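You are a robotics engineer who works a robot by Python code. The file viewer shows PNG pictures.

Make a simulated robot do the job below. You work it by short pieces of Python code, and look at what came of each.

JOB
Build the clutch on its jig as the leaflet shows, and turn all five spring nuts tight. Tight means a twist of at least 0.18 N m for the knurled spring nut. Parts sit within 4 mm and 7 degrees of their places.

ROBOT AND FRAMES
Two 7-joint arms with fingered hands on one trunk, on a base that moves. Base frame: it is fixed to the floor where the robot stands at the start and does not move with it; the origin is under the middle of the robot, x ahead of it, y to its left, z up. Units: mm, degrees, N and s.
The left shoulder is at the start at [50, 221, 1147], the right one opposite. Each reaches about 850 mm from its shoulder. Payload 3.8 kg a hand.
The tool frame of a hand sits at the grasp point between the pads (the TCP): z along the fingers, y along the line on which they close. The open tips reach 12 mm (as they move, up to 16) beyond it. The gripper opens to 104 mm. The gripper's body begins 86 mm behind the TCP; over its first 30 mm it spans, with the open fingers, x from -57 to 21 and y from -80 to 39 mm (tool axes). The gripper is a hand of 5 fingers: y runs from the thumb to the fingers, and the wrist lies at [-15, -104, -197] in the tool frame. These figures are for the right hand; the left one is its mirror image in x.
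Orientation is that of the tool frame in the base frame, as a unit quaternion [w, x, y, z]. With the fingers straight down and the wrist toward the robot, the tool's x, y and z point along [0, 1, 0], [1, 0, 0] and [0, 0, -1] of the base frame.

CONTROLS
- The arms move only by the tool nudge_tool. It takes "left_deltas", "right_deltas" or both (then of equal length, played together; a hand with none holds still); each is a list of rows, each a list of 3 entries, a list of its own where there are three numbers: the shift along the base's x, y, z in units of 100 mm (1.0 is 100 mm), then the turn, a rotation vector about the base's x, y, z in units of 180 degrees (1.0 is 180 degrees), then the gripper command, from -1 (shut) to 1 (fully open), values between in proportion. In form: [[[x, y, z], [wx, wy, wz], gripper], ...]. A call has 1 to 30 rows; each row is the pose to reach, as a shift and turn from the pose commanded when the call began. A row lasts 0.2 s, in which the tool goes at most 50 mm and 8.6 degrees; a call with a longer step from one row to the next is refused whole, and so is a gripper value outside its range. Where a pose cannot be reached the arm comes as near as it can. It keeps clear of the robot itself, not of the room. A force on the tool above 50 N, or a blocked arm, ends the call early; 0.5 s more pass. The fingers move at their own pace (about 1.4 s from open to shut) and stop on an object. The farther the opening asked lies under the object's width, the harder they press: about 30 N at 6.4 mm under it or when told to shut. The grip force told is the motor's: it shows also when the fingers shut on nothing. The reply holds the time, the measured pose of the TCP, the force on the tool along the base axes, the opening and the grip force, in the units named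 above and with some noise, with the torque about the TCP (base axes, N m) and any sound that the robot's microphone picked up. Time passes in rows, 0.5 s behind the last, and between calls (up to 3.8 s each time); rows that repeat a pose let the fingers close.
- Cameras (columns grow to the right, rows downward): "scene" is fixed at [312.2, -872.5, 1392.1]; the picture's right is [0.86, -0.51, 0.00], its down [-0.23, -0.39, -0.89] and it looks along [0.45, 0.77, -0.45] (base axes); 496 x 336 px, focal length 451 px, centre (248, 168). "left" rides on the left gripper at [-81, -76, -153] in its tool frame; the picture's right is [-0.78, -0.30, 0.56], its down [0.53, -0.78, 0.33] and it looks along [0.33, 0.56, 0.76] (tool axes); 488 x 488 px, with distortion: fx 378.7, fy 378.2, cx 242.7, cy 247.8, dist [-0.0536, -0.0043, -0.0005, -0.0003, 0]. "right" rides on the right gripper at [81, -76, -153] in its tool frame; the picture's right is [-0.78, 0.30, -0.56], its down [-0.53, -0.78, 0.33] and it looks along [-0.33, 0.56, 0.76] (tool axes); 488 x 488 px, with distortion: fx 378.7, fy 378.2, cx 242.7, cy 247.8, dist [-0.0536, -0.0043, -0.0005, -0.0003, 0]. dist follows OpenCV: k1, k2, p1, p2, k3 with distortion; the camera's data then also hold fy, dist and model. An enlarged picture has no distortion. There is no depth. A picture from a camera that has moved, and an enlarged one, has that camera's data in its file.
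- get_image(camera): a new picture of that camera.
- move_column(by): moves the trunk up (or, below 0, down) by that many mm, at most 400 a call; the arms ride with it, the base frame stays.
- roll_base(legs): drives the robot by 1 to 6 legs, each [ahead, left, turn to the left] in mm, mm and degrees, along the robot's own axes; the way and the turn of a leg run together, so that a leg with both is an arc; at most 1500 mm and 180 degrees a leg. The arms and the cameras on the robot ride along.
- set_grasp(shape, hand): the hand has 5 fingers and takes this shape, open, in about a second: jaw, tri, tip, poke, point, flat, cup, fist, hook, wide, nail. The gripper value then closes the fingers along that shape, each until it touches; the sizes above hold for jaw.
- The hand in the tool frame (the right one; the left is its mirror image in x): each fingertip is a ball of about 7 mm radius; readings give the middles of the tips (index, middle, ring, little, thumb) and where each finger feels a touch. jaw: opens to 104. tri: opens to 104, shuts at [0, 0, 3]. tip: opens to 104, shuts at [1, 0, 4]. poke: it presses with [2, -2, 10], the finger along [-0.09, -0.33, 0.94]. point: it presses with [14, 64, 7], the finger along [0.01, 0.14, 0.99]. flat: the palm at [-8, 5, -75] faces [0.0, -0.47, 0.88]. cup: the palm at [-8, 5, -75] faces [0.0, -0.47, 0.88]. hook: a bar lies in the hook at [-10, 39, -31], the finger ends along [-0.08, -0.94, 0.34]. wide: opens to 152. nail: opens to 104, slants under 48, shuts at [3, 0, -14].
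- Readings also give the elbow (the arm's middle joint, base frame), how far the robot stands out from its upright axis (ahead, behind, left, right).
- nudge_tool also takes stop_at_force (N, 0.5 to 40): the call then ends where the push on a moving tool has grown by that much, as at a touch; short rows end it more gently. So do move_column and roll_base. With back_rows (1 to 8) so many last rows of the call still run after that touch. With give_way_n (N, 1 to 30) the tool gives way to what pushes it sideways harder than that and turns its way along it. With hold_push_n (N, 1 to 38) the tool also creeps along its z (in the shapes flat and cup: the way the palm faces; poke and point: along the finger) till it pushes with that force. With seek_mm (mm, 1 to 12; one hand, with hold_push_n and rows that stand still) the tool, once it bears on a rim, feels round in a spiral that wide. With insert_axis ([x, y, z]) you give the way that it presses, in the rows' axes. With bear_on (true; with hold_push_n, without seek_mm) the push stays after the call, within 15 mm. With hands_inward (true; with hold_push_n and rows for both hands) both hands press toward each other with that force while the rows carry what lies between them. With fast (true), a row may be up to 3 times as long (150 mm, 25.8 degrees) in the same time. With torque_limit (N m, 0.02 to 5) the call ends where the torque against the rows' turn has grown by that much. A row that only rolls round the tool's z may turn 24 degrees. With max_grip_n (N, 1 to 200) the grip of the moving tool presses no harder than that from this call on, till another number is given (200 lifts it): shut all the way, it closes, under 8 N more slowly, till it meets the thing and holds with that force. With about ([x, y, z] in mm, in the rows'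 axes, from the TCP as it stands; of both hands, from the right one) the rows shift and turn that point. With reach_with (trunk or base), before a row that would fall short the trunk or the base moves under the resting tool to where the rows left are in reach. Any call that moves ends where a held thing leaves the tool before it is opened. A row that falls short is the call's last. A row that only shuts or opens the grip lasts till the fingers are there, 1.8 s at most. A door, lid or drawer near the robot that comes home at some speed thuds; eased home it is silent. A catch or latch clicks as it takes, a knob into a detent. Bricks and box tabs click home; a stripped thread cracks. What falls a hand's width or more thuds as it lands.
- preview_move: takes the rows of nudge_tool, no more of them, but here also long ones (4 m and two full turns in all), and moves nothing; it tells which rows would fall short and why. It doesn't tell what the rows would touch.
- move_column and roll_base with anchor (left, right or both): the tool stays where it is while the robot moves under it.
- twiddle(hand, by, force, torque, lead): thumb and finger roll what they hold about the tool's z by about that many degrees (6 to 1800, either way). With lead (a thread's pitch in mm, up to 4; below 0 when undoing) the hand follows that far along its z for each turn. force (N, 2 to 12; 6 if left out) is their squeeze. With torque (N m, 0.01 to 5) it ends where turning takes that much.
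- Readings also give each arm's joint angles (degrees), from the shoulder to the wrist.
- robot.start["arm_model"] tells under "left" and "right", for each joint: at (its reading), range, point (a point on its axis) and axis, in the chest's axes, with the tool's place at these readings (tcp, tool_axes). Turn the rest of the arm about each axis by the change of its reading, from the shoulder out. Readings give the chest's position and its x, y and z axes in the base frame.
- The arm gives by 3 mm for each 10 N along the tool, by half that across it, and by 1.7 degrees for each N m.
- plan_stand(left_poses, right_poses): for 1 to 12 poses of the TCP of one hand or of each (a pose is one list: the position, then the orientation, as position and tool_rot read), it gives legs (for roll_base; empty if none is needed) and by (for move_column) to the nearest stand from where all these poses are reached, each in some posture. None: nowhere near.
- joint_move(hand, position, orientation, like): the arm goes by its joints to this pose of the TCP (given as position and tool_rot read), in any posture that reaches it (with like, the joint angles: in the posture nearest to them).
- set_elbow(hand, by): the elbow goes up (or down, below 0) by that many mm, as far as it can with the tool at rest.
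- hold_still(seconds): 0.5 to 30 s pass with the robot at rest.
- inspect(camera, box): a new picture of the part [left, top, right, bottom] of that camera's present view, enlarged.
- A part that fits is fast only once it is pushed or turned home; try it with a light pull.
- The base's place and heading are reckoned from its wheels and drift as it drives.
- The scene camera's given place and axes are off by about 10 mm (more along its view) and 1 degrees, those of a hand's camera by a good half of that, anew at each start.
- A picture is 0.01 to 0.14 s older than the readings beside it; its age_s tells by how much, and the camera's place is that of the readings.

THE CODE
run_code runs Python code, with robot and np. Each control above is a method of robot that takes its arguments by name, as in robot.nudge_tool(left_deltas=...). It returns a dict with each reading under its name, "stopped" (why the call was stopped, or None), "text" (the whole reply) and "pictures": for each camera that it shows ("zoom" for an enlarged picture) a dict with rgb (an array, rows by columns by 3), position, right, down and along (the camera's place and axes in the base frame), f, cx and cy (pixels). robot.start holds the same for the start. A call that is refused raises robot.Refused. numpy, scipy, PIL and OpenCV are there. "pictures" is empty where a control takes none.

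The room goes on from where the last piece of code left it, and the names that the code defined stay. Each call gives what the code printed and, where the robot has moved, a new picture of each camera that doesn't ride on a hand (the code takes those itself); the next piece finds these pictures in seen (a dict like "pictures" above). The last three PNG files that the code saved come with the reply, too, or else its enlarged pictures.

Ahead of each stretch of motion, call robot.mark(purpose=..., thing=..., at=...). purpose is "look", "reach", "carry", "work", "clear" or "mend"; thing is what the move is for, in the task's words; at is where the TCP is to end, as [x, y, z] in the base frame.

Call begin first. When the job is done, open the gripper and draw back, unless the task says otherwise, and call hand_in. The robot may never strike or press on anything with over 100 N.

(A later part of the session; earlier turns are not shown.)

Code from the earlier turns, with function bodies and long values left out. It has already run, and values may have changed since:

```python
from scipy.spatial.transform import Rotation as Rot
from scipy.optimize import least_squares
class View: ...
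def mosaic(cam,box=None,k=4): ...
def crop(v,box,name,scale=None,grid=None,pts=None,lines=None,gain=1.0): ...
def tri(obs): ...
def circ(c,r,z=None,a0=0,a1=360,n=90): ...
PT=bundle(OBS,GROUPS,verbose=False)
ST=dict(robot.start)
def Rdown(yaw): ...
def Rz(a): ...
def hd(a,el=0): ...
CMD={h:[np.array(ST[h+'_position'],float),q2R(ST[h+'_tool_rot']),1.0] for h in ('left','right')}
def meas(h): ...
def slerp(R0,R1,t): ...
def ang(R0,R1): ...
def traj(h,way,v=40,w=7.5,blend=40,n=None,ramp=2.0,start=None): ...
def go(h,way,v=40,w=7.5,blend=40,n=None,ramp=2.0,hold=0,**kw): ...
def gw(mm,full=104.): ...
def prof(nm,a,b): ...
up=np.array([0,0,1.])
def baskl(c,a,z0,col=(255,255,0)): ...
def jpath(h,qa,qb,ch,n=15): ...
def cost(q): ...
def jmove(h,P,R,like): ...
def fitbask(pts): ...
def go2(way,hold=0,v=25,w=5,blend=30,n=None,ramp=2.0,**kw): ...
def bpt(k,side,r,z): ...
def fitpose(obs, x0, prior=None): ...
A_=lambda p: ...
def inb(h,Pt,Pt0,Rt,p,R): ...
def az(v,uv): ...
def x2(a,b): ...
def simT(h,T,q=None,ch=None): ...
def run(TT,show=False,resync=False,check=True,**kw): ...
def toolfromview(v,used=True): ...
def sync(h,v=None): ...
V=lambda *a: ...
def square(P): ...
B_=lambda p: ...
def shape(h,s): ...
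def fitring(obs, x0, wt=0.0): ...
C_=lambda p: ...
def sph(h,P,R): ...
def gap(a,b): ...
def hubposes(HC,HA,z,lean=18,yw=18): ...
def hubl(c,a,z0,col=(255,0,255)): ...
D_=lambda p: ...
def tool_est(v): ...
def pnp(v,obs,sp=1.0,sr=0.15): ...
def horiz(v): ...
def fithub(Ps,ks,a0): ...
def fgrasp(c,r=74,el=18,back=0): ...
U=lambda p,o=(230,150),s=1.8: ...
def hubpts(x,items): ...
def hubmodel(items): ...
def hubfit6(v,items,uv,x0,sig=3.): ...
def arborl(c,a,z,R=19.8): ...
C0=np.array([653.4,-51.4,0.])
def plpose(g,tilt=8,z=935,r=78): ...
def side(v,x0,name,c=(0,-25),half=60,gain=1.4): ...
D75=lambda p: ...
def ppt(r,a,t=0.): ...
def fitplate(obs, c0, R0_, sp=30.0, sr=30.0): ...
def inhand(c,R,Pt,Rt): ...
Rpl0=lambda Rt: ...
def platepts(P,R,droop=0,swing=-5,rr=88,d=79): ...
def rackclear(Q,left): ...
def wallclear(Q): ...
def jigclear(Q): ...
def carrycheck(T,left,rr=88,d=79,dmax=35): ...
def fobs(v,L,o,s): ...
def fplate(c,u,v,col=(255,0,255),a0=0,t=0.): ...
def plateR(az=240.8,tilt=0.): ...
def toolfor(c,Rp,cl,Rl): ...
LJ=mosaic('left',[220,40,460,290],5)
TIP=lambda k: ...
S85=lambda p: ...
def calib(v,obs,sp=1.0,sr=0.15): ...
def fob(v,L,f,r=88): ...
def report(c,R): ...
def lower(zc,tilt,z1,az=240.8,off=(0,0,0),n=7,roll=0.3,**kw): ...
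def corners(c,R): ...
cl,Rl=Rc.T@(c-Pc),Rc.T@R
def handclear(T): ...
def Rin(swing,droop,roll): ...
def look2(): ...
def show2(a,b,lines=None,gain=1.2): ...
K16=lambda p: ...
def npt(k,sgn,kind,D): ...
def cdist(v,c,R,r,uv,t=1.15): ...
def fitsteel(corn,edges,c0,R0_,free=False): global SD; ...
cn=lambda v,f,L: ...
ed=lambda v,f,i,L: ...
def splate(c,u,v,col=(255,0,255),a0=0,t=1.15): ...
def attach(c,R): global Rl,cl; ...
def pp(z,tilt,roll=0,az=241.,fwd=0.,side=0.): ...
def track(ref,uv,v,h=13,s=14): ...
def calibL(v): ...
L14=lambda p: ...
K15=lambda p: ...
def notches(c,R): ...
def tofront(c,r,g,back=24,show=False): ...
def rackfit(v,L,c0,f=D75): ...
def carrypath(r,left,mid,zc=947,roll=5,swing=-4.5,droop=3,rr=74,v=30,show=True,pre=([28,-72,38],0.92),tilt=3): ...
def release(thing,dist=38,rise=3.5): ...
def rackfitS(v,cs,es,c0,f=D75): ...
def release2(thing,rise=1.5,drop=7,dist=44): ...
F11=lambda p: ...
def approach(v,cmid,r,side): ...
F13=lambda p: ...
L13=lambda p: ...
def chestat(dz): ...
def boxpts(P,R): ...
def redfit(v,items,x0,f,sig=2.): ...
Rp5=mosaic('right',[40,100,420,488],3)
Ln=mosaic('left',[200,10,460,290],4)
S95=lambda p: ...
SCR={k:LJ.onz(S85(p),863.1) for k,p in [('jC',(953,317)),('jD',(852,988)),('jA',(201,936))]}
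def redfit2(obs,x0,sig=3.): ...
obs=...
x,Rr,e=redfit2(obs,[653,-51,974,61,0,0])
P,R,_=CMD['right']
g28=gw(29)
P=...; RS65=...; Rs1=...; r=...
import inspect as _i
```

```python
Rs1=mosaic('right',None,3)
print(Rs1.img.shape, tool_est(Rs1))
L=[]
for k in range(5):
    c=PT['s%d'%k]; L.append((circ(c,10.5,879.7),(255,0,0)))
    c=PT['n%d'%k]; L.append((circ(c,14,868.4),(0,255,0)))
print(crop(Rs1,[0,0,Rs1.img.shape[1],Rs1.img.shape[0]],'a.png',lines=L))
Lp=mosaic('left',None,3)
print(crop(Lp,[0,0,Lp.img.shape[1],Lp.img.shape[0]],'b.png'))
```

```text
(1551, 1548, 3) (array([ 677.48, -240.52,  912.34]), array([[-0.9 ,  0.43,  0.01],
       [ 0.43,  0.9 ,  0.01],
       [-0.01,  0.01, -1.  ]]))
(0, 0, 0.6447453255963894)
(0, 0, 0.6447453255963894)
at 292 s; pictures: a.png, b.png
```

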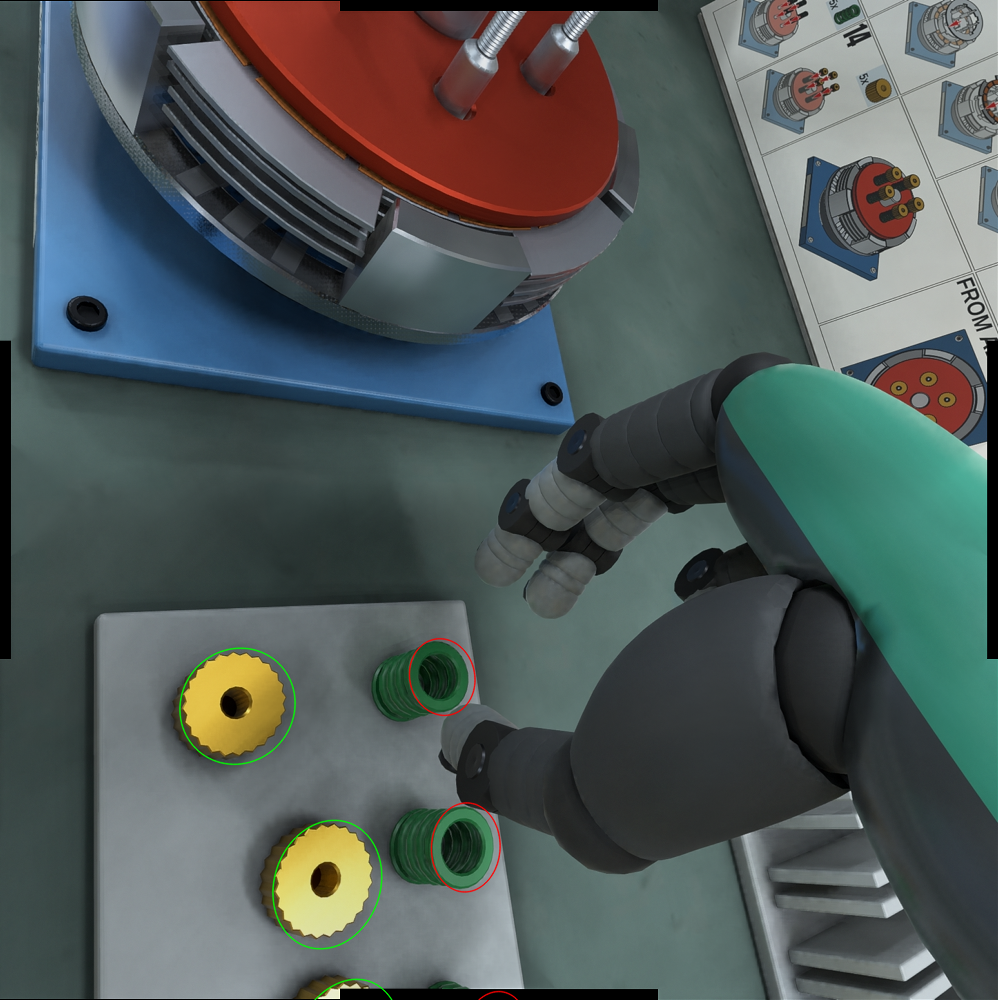

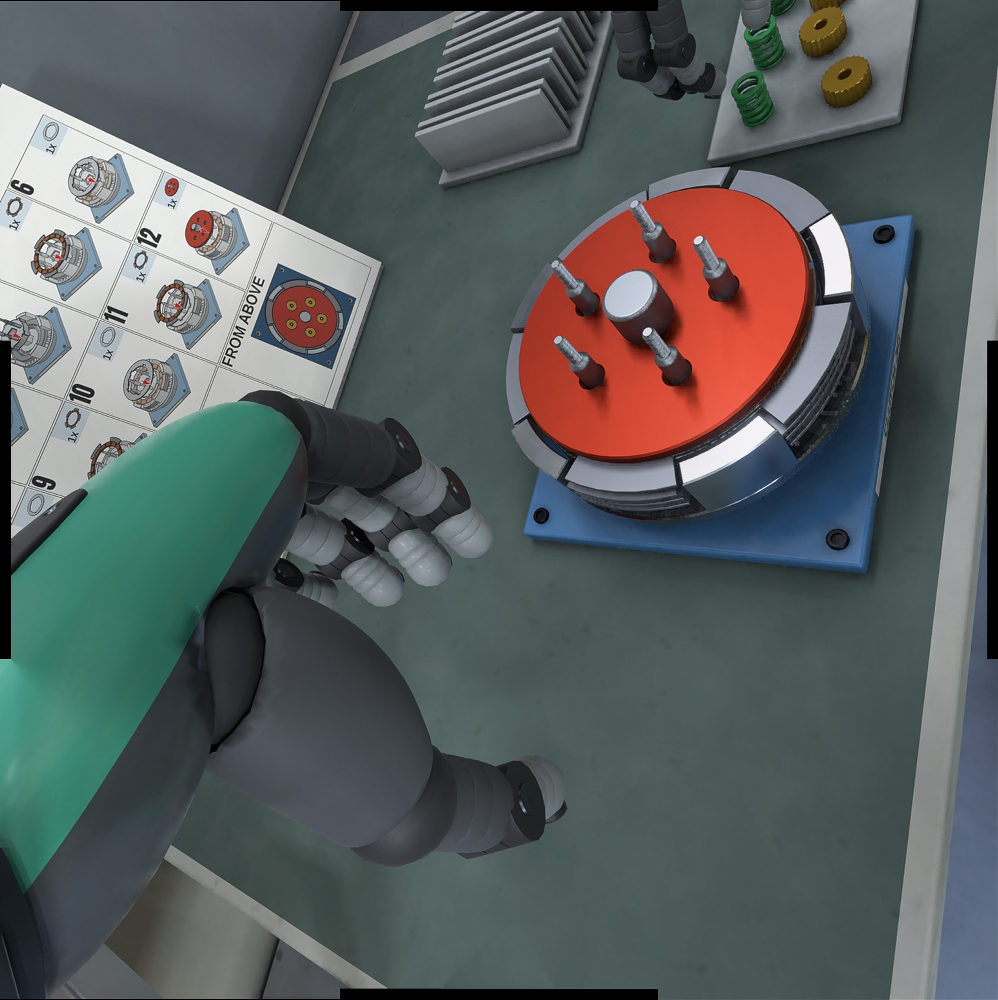

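```python
Rs1=mosaic('right',[40,280,280,488],5)
c=Rs1.proj(PT['s0']); c1=Rs1.proj(PT['n0'])
print(Rs1.img.shape,c,c1)
print(crop(Rs1,[c1[0]-220,c[1]-200,c[0]+200,c[1]+700],'a.png',scale=1.0))
Lp2=mosaic('left',[330,0,460,90],6)
print(Lp2.img.shape)
print(crop(Lp2,[0,0,Lp2.img.shape[1],Lp2.img.shape[0]],'b.png',scale=1.2))
```

```text
(1099, 1262, 3) [925.37 277.41] [400.56 350.34]
(180, 77, 1.0)
(603, 847, 3)
(0, 0, 1.2)
at 292 s; pictures: a.png, b.png
```

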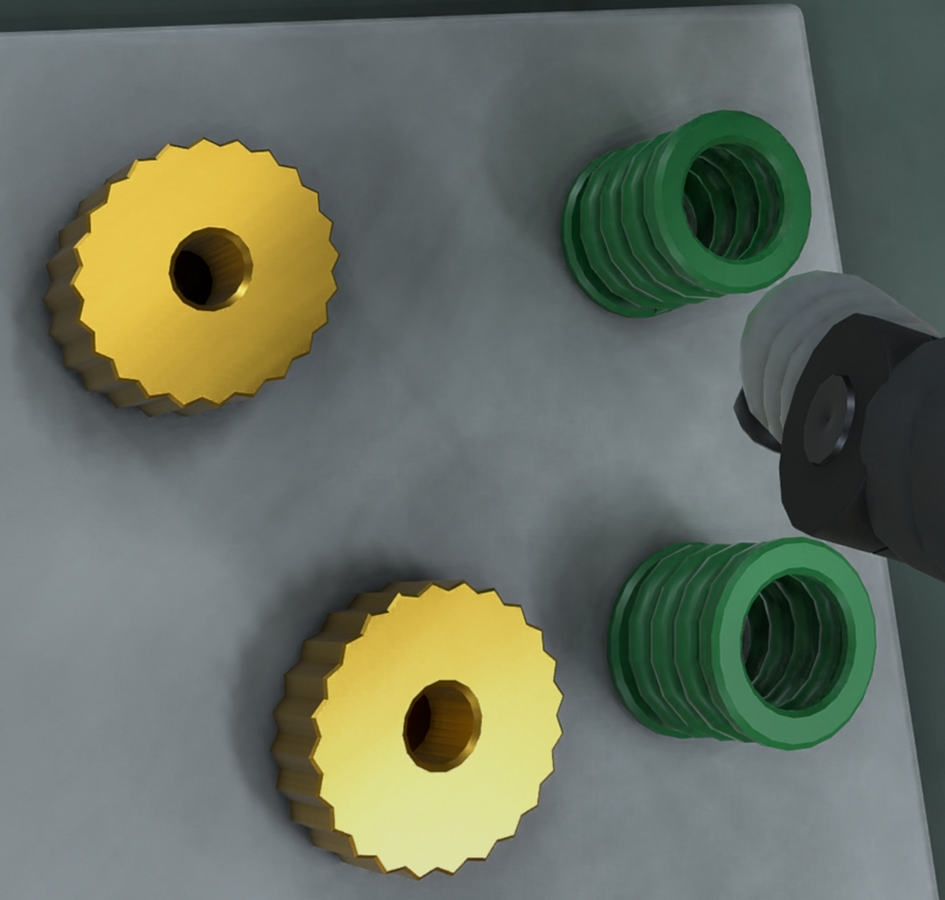

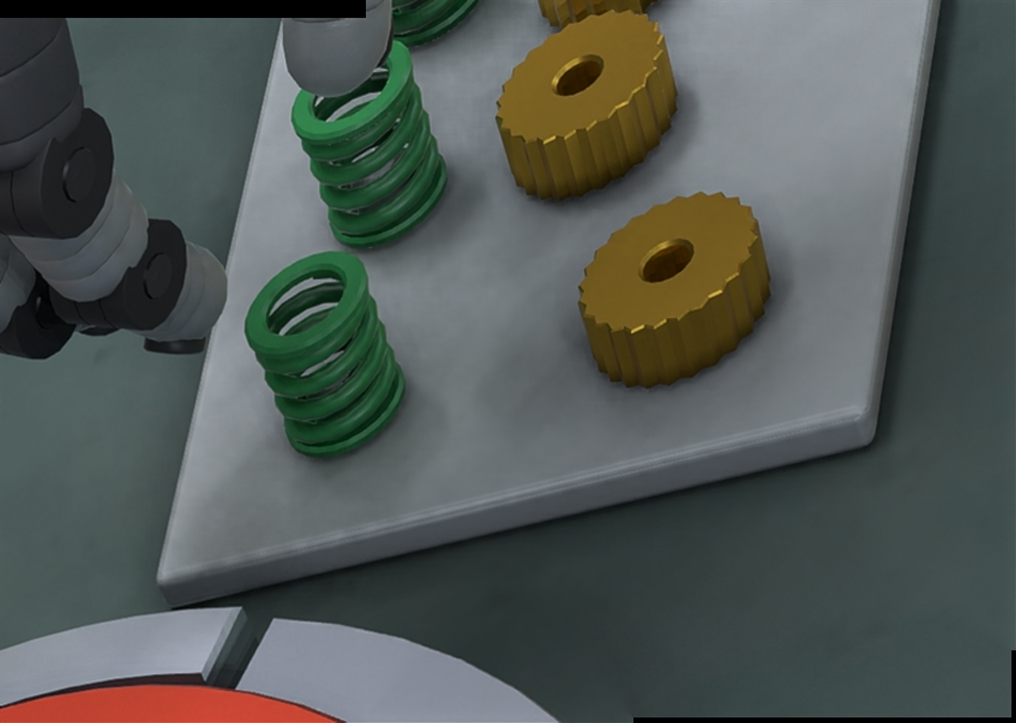

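```python
s_=0.6447453255963894
print(Lp.state, Lp2.state, Rs1.state)
calib(Lp,[(SCR['jC'],np.array([884,234])/s_),(SCR['jD'],np.array([837,539])/s_),(SCR['jA'],np.array([541,516])/s_)]+[(TIP(k),np.array(p)/s_) for k,p in zip(range(5),[(560,341),(648,331),(699,241),(635,204),(556,264)])])
print(Lp.state)
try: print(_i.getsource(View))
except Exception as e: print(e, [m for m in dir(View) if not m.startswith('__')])
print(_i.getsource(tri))
```

```text
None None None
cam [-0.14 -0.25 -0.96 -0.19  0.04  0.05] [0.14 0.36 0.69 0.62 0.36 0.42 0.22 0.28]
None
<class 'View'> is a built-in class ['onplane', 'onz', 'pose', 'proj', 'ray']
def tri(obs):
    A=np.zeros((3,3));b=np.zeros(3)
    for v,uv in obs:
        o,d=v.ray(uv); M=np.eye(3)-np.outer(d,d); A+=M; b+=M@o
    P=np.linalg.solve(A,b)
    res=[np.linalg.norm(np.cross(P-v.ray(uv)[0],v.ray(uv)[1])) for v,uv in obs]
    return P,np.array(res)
at 292 s; pictures: none, as the robot has not moved
```

```python
DL=Lp.d.copy(); POSL=(Lp.pos0.copy(),Lp.R0.copy())
def leftview(box,k=5):
    v=mosaic('left',box,k); v.pos0,v.R0=POSL[0].copy(),POSL[1].copy(); v.d=DL.copy(); return v
Lp2.pos0,Lp2.R0=POSL; Lp2.d=DL.copy()
o=np.array([180,77])
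for n,a,b in [('s0',(732,202),(307,303)),('s1',(794,642),(352,92)),('n0',(210,268),(667,261)),('n1',(442,726),(578,76))]:
    P,res=tri([(Rs1,np.array(a)+o),(Lp2,np.array(b)/1.2)]); print(n,P,res,'old',PT[n], 'onz',Rs1.onz(np.array(a)+o,PT[n][2]))
# sizes
for n,z,pts in [('s0',879.7,[(653,200),(811,205),(728,110),(738,294)]),('s0in',879.7,[(683,200),(783,200),(730,143),(738,259)]),('n0',868.4,[(74,287),(340,255),(205,138),(203,405)]),('n0hole',868.4,[(170,270),(252,268),(211,227),(211,310)])]:
    Q=np.array([Rs1.onz(np.array(p)+o,z) for p in pts]); c=Q.mean(0); print(n,c,np.linalg.norm(Q-c,axis=1))
print('s0 bottom', Rs1.onz(np.array((563,230))+o,855),Rs1.onz(np.array((640,318))+o,855))
```

```text
s0 [ 676.94 -241.6   879.89] [0.61 0.61] old [ 678.01 -241.42  879.69] onz [ 676.35 -241.64  879.69]
s1 [ 682.42 -284.98  879.8 ] [0.62 0.62] old [ 683.24 -284.93  879.68] onz [ 681.76 -284.99  879.68]
n0 [ 625.42 -247.6   869.2 ] [0.51 0.51] old [ 626.14 -248.08  868.45] onz [ 625.11 -247.59  868.45]
n1 [ 649.7  -289.44  869.21] [0.63 0.63] old [ 650.39 -290.28  868.44] onz [ 649.34 -289.56  868.44]
s0 [ 676.53 -241.58  879.7 ] [9.65 9.78 9.82 9.6 ]
s0in [ 676.59 -241.44  879.7 ] [6.17 6.16 6.11 6.15]
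n0 [ 624.96 -247.72  868.4 ] [12.11 12.87 12.56 12.34]
n0hole [ 625.24 -247.64  868.4 ] [3.83 3.87 3.92 3.84]
s0 bottom [ 668.22 -241.17  855.  ] [ 677.89 -250.94  855.  ]
at 292 s; pictures: none, as the robot has not moved
```

```python
PT['s0']=np.array([676.6,-241.55,879.8]); PT['s1']=np.array([681.9,-285.0,879.8]); PT['n0']=np.array([625.2,-247.6,869.1]); PT['n1']=np.array([649.4,-289.5,869.1])
Rf=mosaic('right',[190,160,420,440],4)
print(crop(Rf,[0,0,Rf.img.shape[1],Rf.img.shape[0]],'a.png',scale=0.85,gain=1.6))
Lf=leftview([270,0,400,70],6)
print(crop(Lf,[0,0,Lf.img.shape[1],Lf.img.shape[0]],'b.png',scale=1.2,gain=1.5))
Sc=mosaic('scene',None,2)
print(Sc.proj(CMD['right'][0]),Sc.img.shape)
c=Sc.proj(CMD['right'][0])/2
Sf=mosaic('scene',[int(c[0]-40),int(c[1]-40),int(c[0]+40),int(c[1]+30)],6)
print(crop(Sf,[0,0,Sf.img.shape[1],Sf.img.shape[0]],'c.png',scale=1.6,gain=1.3))
```

```text
(0, 0, 0.85)
(0, 0, 1.2)
[481.03 446.73] (672, 992, 3)
(0, 0, 1.6)
at 292 s; pictures: a.png, b.png, c.png
```

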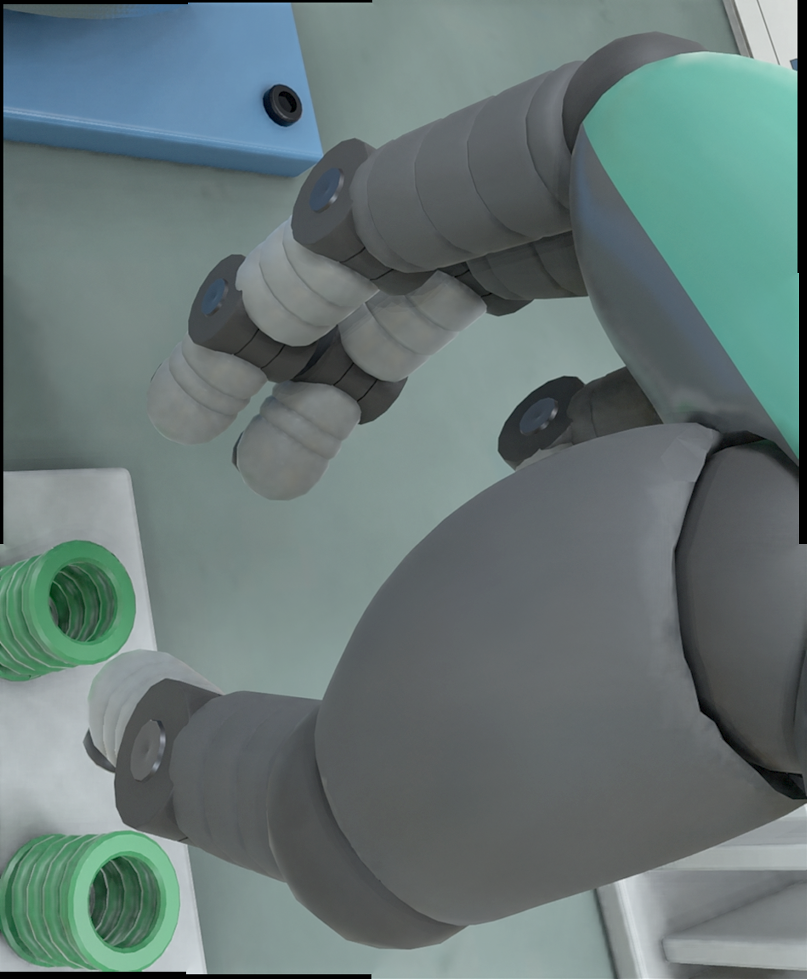

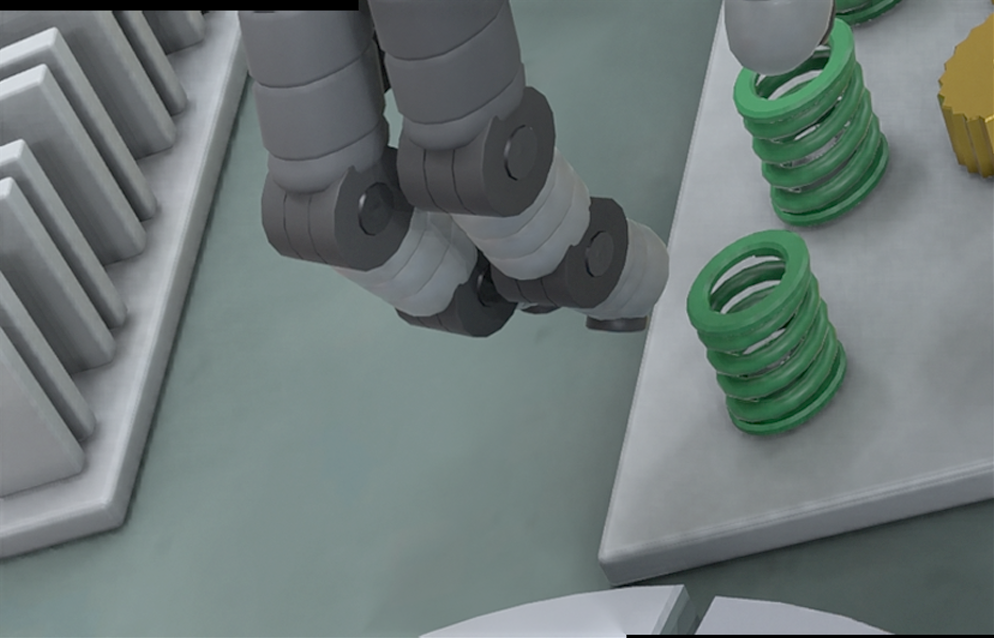

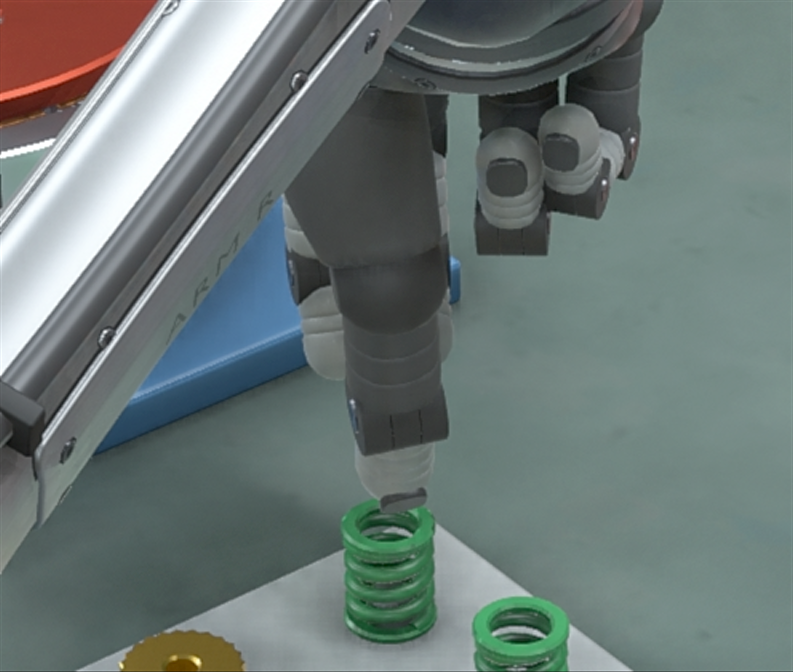

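```python
Pt,Rt=tool_est(Rf)
for n,a,b in [('idx DIP cap',(214,297),(599,254)),('idx PIP cap',(326,190),(521,153))]:
    P,res=tri([(Rf,np.array(a)/0.85),(Lf,np.array(b)/1.2)]); print(n,Rt.T@(P-Pt),res)
# thumb IP cap: on plane tool x=+9
o_,d_=Rf.ray(np.array((148,749))/0.85)
for x in (8,9.5,11):
    t=(x-(Rt.T@(o_-Pt))[0])/(Rt.T@d_)[0]; print('thumb IP',Rt.T@(o_+t*d_-Pt))
P,res=tri([(Rf,np.array((148,749))/0.85),(Sf,np.array((355,418))/1.6)]); print(Rt.T@(P-Pt),res)
print(Sf.proj(PT['s0'])*1.6)
```

```text
idx DIP cap [ 16.6   30.76 -10.21] [0.73 0.73]
idx PIP cap [ 18.26  36.92 -34.74] [0.68 0.68]
thumb IP [  8.   -32.02 -16.01]
thumb IP [  9.5  -32.85 -18.75]
thumb IP [ 11.   -33.68 -21.48]
[  9.87 -32.9  -16.74] [1.37 1.37]
[401.09 522.91]
at 292 s; pictures: none, as the robot has not moved
```

```python
def seg(a,b,ra,rb,n=6):
    return [(np.array(a)*(1-t)+np.array(b)*t,ra*(1-t)+rb*t) for t in np.linspace(0,1,n)]
def trimodel(w):
    yb=w/2+7.25; S=[]
    for x,ex in((9.5,0),(-9.3,5)):
        S+=seg((x,yb,3.7),(x,yb+9.3+ex,-10),7.4,8.3)+seg((x,yb+9.3+ex,-10),(x,yb+15+ex,-35),8.3,9.5)+[(np.array((x+dx,yb+3,11.5)),2) for dx in(-3,3)]
    S+=seg((0.9,-yb,3),(0.9,-yb-10,-17),7.6,9.5)+[(np.array((0.9+dx,-yb-3,11)),2) for dx in(-3,3)]
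    return np.array([s[0] for s in S]),np.array([s[1] for s in S])
def cyld(Q,c,r,top,bot=None):
    a=np.linalg.norm(Q[:,:2]-np.asarray(c)[:2],axis=1)-r; b=Q[:,2]-top
    if bot is not None: b=np.maximum(b,bot-Q[:,2])
    return np.where((a>0)&(b>0),np.hypot(a,b),np.maximum(a,b))
def clear_spr(k,yaw,placed,zt,w=23,yc=1.4):
    R=Rdown(yaw); P=TIP(k).copy(); P[2]=zt; P=P-R@np.array([0,yc,0])
    S,r=trimodel(w); Q=P+S@R.T
    d=[(cyld(Q,C0,13.6,951.7)-r).min()]
    for j in range(5):
        if j==k: continue
        d.append((cyld(Q,TIP(j),2.8,967.3)-r).min()); d.append((cyld(Q,TIP(j),9.7 if j in placed else 5.2,956 if j in placed else 945)-r).min())
    return min(d)
zt=956-6.5+3.5
for k in range(5):
    print('stud',61+72*k)
    for nm,pl in(('none',[]),('ccw',[(k+1)%5]),('cw',[(k-1)%5]),('both',[(k+1)%5,(k-1)%5])):
        print('  %-5s'%nm,' '.join('%3d'%round(clear_spr(k,y,pl,zt)) for y in range(0,125,10)))
print('        ',' '.join('%3d'%y for y in range(0,125,10)))
```

```text
stud 61
  none    4   3   4   2  -1  -4  -5  -5  -3   0   3   3   3
  ccw     3   2   3   2  -1  -4  -5  -5  -3   0   3   3   3
  cw      4   3   4   2  -1  -4  -5  -5  -3   0   3   2   2
  both    3   2   3   2  -1  -4  -5  -5  -3   0   3   2   2
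stud 133
  none   -2   1  -1   0   4  10   8   4   3   4   2  -1  -3
  ccw    -2   1  -1   0   4   9   5   3   2   3   2  -1  -3
  cw     -2   0  -2  -1   1   4   8   4   3   4   2  -1  -3
  both   -2   0  -2  -1   1   4   5   3   2   3   2  -1  -3
stud 205
  none   -5  -4  -2  -4  -5  -5  -5  -2   1   0   0   3   9
  ccw    -5  -4  -2  -4  -5  -5  -5  -2   1   0   0   3   9
  cw     -5  -4  -2  -4  -5  -5  -5  -2   1  -1  -2   0   4
  both   -5  -4  -2  -4  -5  -5  -5  -2   1  -1  -2   0   4
stud 277
  none   10   6   4   4   1  -2  -4  -5  -4  -3  -3  -5  -5
  ccw     5   3   1   2   1  -2  -4  -5  -4  -3  -3  -5  -5
  cw      7   6   4   4   1  -2  -4  -5  -4  -3  -3  -5  -5
  both    5   3   1   2   1  -2  -4  -5  -4  -3  -3  -5  -5
stud 349
  none   -4  -3   0   4   3   3   5  10   7   4   4   2  -1
  ccw    -4  -3   0   4   3   3   5   6   3   1   2   2  -1
  cw     -4  -3   0   4   2   2   4   7   7   4   4   2  -1
  both   -4  -3   0   4   2   2   4   6   3   1   2   2  -1
           0  10  20  30  40  50  60  70  80  90 100 110 120
at 292 s; pictures: none, as the robot has not moved
```

```python
for k,y in [(2,110),(2,120),(2,128),(0,20),(3,5),(1,55),(4,68)]:
    P=TIP(k).copy(); P[2]=953
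    T=traj('right',[((676,-243,1000),Rdown(65),None),((P[0],P[1],1000),Rdown(y),None),(P,None,None)])
    w,mm,mj,Q=simT('right',T); print(k,y,round(w,1),round(mm),round(mj),Q[-1].round())
Pg=PT['s0']-1.4*hd(65); Pg[2]=876.8
off=np.array([-0.5,0.9,0.3])
robot.mark(purpose='reach',thing='spring',at=[float(x) for x in Pg])
r=go('right',[(Pg-off,RS65,None)],v=10)
v=mosaic('right',[150,250,330,400],4); print(tool_est(v)[0],Pg)
print(crop(v,[0,0,v.img.shape[1],v.img.shape[0]],'a.png',scale=1.2,gain=1.3,lines=[(circ(PT['s0'],9.7,879.8),(255,0,0))]))
```

```text
2 110 0.0 21 5 [ 66.  27. -53.  90.  93. -90. -55.]
2 120 0.0 18 6 [ 70.  25. -56.  85.  98. -93. -65.]
2 128 0.0 15 5 [ 73.  24. -60.  81. 102. -95. -72.]
0 20 0.0 23 13 [ 65.  21. -60. 104.  36. -87.  46.]
3 5 0.0 16 11 [ 63.  31. -59. 114.  34. -94.  59.]
1 55 0.0 27 7 [ 60.  27. -54. 109.  57. -78.  10.]
4 68 0.0 27 5 [ 63.  25. -49.  91.  70. -77. -18.]
right t=293.3 P [ 675.4 -244.2  877.1] cmd [ 676.51 -243.72  876.5 ] dang 0.9 F [-1.2, 0.2, 0.0] M [-0.02, 0.03, 0.01] w 30.7 gf 0.1 q [37, 42, -24, 97, 74, -78, -40]
[ 673.38 -244.28  875.36] [ 676.01 -242.82  876.8 ]
(0, 0, 1.2)
at 293 s; pictures: scene, a.png
```

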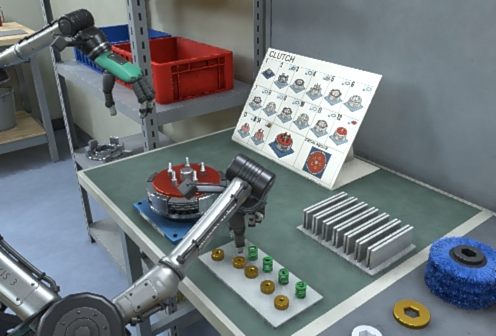

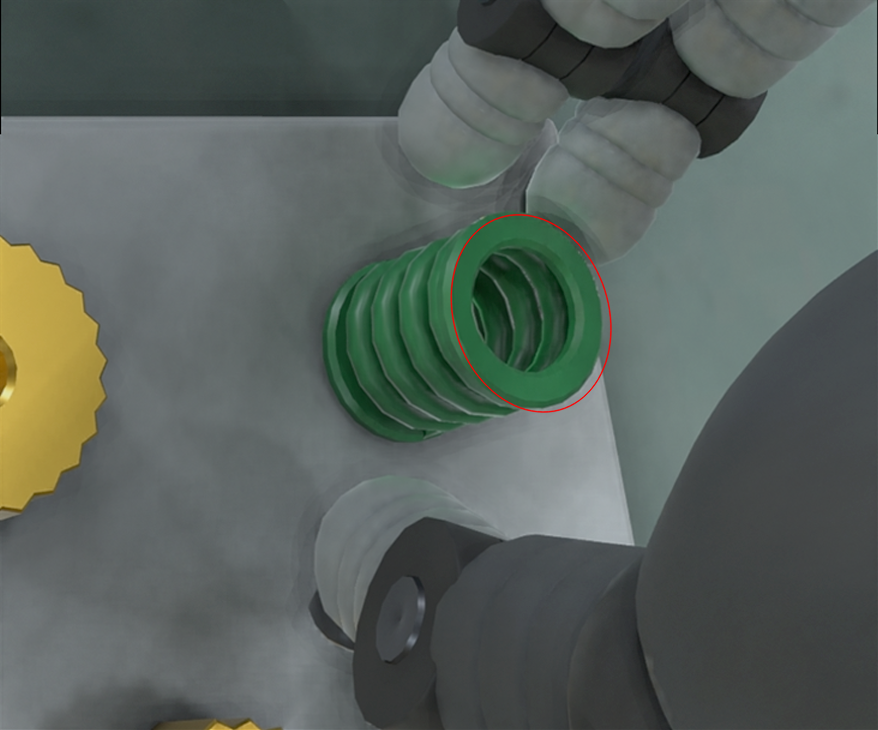

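```python
def rview(box,k=4):
    mosaic('right',[200,280,260,340],4)
    return mosaic('right',box,k)
v=rview([170,260,292,382],4); Pt,Rt=tool_est(v); print(Pt,Pg,ang(Rt,RS65))
print(crop(v,[0,0,v.img.shape[1],v.img.shape[0]],'a.png',scale=2,gain=1.3,lines=[(circ(PT['s0'],9.7,879.8),(255,0,0)),(circ(PT['s0'],6.15,879.8),(255,0,0))]))
```

```text
[ 673.38 -244.28  875.36] [ 676.01 -242.82  876.8 ] 0.9090555507426434
(0, 0, 2)
at 293 s; pictures: a.png
```

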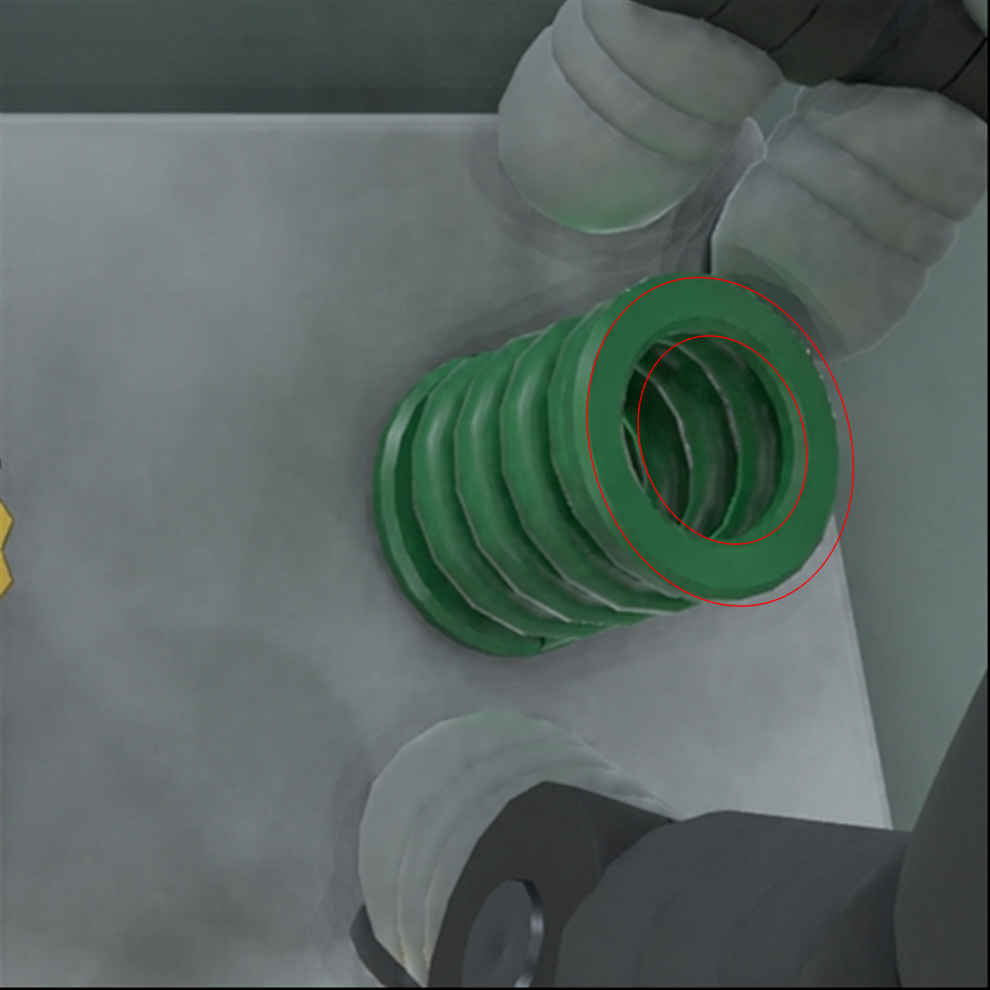

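```python
def intool(v,uv,zt):
    Pt,Rt=tool_est(v); o_,d_=v.ray(np.array(uv,float)); o_=Rt.T@(o_-Pt); d_=Rt.T@d_
    return o_+d_*(zt-o_[2])/d_[2]
for z in(-2.7,-3.5,-4.4): print(intool(v,np.array((707,438))/2,z))
print(Rt.T@(v.onz(np.array((707,438))/2,879.8)-Pt))
Lf=leftview([300,0,420,80],6)
Pm,Rm=meas('right')
tips=np.array(ST['right_fingertips'])
print(tips)
print(crop(Lf,[0,0,Lf.img.shape[1],Lf.img.shape[0]],'b.png',scale=1.2,gain=1.3,pts=[Pm+Rm@t for t in tips[[0,1,4]]]+[PT['s0']]))
```

```text
[-1.66  4.24 -2.7 ]
[-1.21  3.82 -3.5 ]
[-0.7   3.34 -4.4 ]
[-0.71  3.35 -4.39]
[[  9.5  22.1   4. ]
 [ -9.3  22.3   3.2]
 [-25.2  -6.5 -54.4]
 [-36.5  -8.1 -61.8]
 [  0.9 -22.9   3. ]]
(0, 0, 1.2)
at 293 s; pictures: b.png
```

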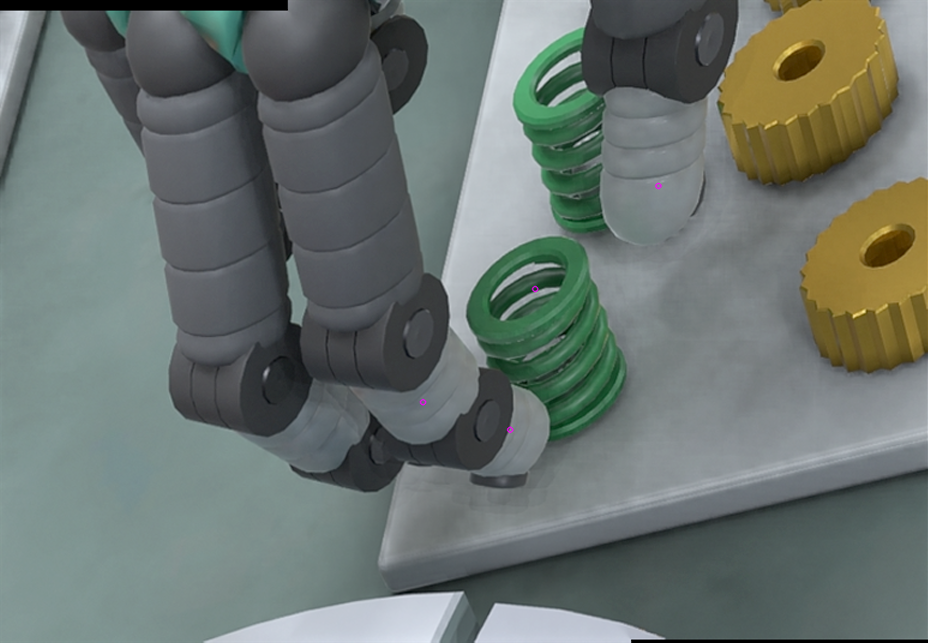

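```python
P0,R0,g0=CMD['right']; P1=P0+np.array([2.3,1.7,0])
T=[(P0+(P1-P0)*0.6,R0,g0),(P1,R0,gw(25))]+[(P1,R0,-1)]*5
r=run({'right':T},max_grip_n=6)
print(ST['right_fingertips'],r.get('right_touch'))
v=rview([170,260,292,382],4); Pt,Rt=tool_est(v); print(Pt,ang(Rt,RS65))
print(crop(v,[0,0,v.img.shape[1],v.img.shape[0]],'a.png',scale=2,gain=1.3,lines=[(circ(PT['s0'],9.7,879.8),(255,0,0)),(circ(PT['s0'],9.7,855),(255,0,0))]))
```

```text
> right_mean force: [-0.04, 0.16, -0.06]
  > right_touch: [[4.8, 7.6, 4.4], [-4.2, 8.7, 4.7], -, -, [-0.4, -9.7, 3.2]]
right t=295.8 P [ 676.9 -241.9  876.1] cmd [ 678.81 -242.02  876.5 ] dang 0.9 F [0.1, -0.1, 0.4] M [0.01, 0.02, 0.01] w 13.1 gf 6.0 q [38, 41, -25, 96, 74, -78, -39]
[[8.9, 11.8, 4.3], [-8.2, 11.5, 3.2], [-24.4, -5.9, -63.7], [-35.6, -7.0, -70.3], [-0.2, -16.9, 3.6]] [[4.8, 7.6, 4.4], [-4.2, 8.7, 4.7], None, None, [-0.4, -9.7, 3.2]]
[ 676.7  -241.49  877.01] 0.8220884616692106
(0, 0, 2)
at 296 s; pictures: scene, a.png
```

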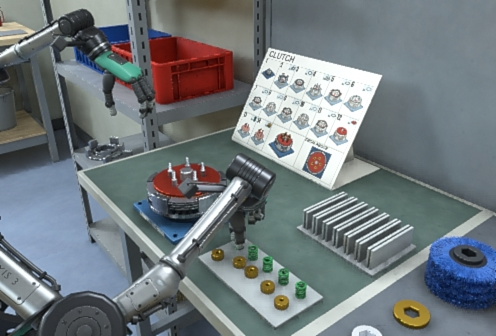

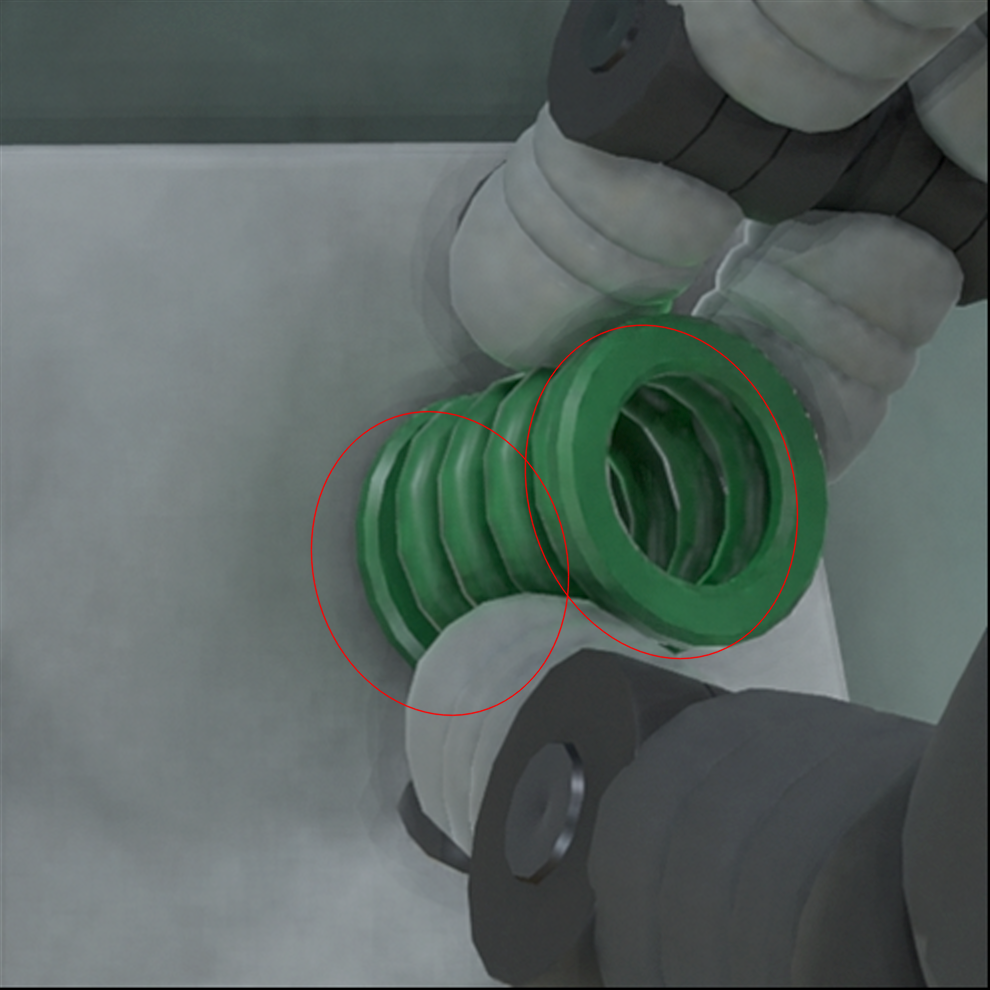

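```python
print(intool(v,np.array((694,480))/2,-3.4))
CS=np.array([0,-0.4,0])
def over(k,yaw,z,cs=CS):
    R=Rdown(yaw); P=TIP(k)-R@np.array([cs[0],cs[1],0]); P[2]=z; return P,R
Ph,Rh=over(2,120,994)
robot.mark(purpose='carry',thing='spring',at=[float(Ph[0]),float(Ph[1]),953.])
P0=CMD['right'][0]
T=traj('right',[((P0[0],P0[1],925),None,None),((664,-195,1004),Rdown(80),None),((Ph[0]+3,Ph[1]-10,1006),Rdown(117),None),(Ph,Rh,None)],v=32,w=6,blend=[25,45,8])
print(len(T)); print([ (int(np.hypot(*(p[:2]-C0[:2]))),int(p[2])) for p,_,_ in T])
r=run({'right':T+[T[-1]]})
print(r.get('right_touch'))
v=rview([130,220,330,420],4); Pt,Rt=tool_est(v); print(Pt,Ph,ang(Rt,Rh))
print(crop(v,[0,0,v.img.shape[1],v.img.shape[0]],'a.png',scale=1.2,gain=1.2,pts=[TIP(k) for k in range(5)]))
Lf=leftview([270,40,392,162],6)
print(crop(Lf,[0,0,Lf.img.shape[1],Lf.img.shape[0]],'b.png',scale=1.2,gain=1.2,pts=[TIP(k) for k in range(5)],lines=[(circ(TIP(2),9.7,z),(255,0,0)) for z in(972.5,997.4)]))
```

```text
[-1.3   1.08 -3.4 ]
13
[(192, 884), (191, 908), (183, 938), (167, 965), (148, 989), (129, 1001), (110, 1004), (92, 1004), (74, 1005), (58, 1005), (45, 1005), (39, 999), (38, 994)]
  > right_touch: [[5.5, 7.1, 3.9], [-5.7, 8.3, 4.1], -, -, [-0.1, -9.4, 2.9]]
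right t=298.8 P [618.1 -67.7 992.8] cmd [618.76 -67.11 994.  ] dang 0.5 F [0.7, -0.6, -0.1] M [-0.02, 0.03, 0.0] w 13.0 gf 5.7 q [68, 20, -46, 85, 93, -102, -61]
[[5.5, 7.1, 3.9], [-5.7, 8.3, 4.1], None, None, [-0.1, -9.4, 2.9]]
[619.81 -66.48 994.06] [618.76 -67.11 994.  ] 0.52539884805519
(0, 0, 1.2)
(0, 0, 1.2)
at 299 s; pictures: scene, a.png, b.png
```

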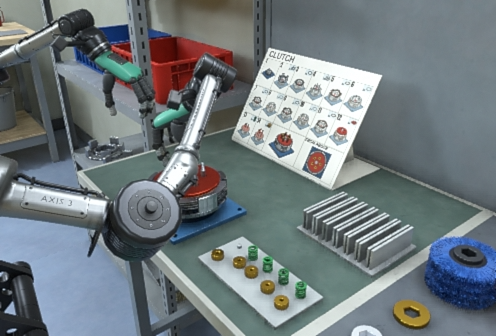

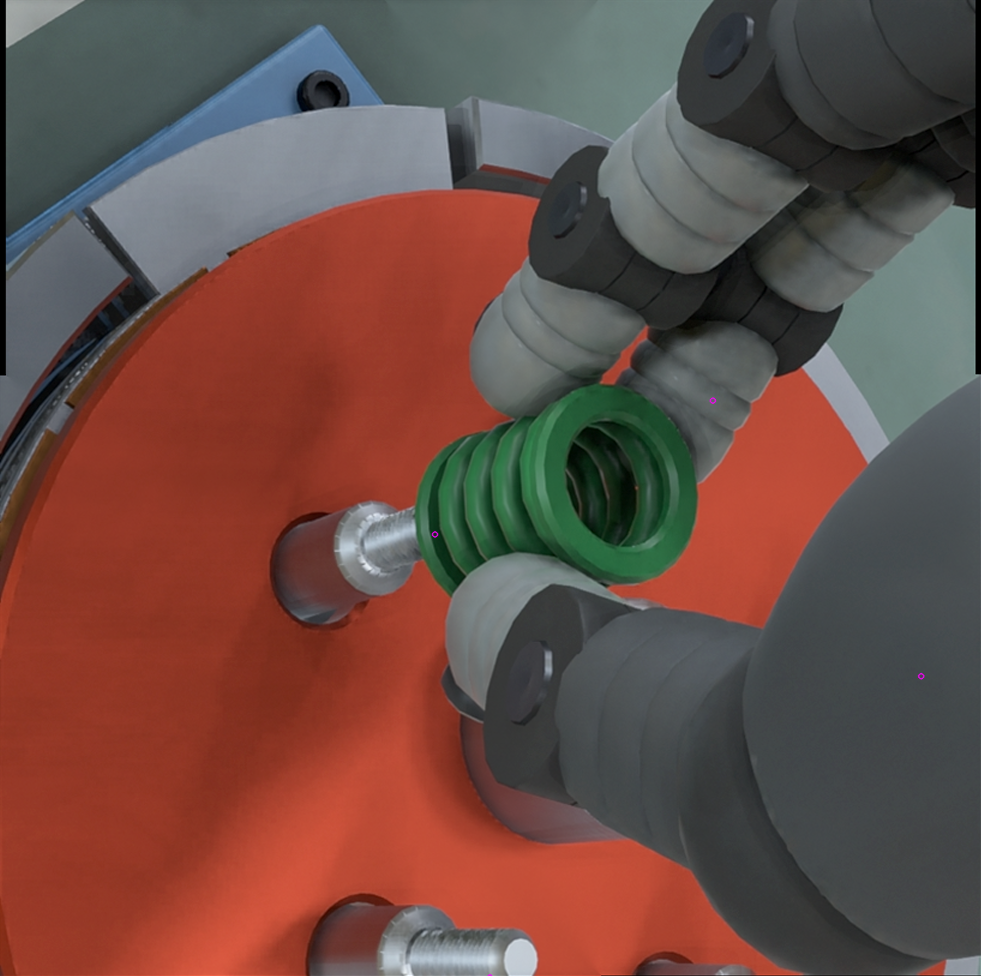

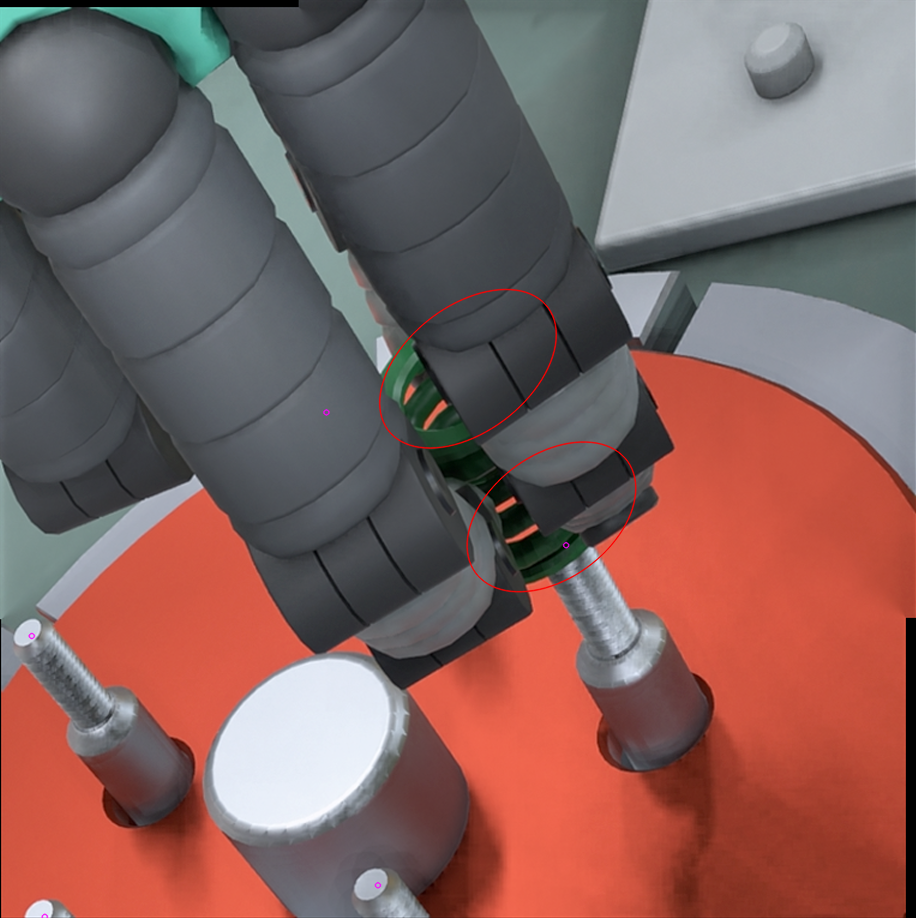

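```python
def Z(P,z): return np.array([P[0],P[1],z])
S12=lambda p:np.array(p,float)/1.2
calib(v,[(SCR['jD'],S12((323,88))),(TIP(3),S12((518,958))),(Z(TIP(2),944.6),S12((374,549)))],sp=1.5,sr=0.4)
Pt,Rt=tool_est(v); print(Pt, Ph)
for z in(996.5,997.4): print(v.onz(S12((613,484)),z)-Z(TIP(2),z))
print(crop(v,[200,280,620,560],'a.png',scale=2.3,gain=1.2,lines=[(circ(TIP(2),9.7,z),(255,0,0)) for z in(972,997)]+[(circ(TIP(2),5.15,z),(0,255,255)) for z in(931,944.6)]))
print(crop(Lf,[280,200,620,680],'b.png',scale=2,gain=1.6,lines=[(circ(TIP(2),9.7,z),(255,255,0)) for z in(972,997)]+[(circ(TIP(2),5.15,z),(0,255,255)) for z in(931,944.6)]))
```

```text
cam [-0.56 -3.85 -2.65  0.42 -0.01 -0.33] [0.15 0.19 1.71]
[619.9  -69.4  992.21] [618.76 -67.11 994.  ]
[ 1.38 -1.58  0.  ]
[ 1.17 -2.25  0.  ]
(200, 280, 2.3)
(280, 200, 2)
at 299 s; pictures: a.png, b.png
```

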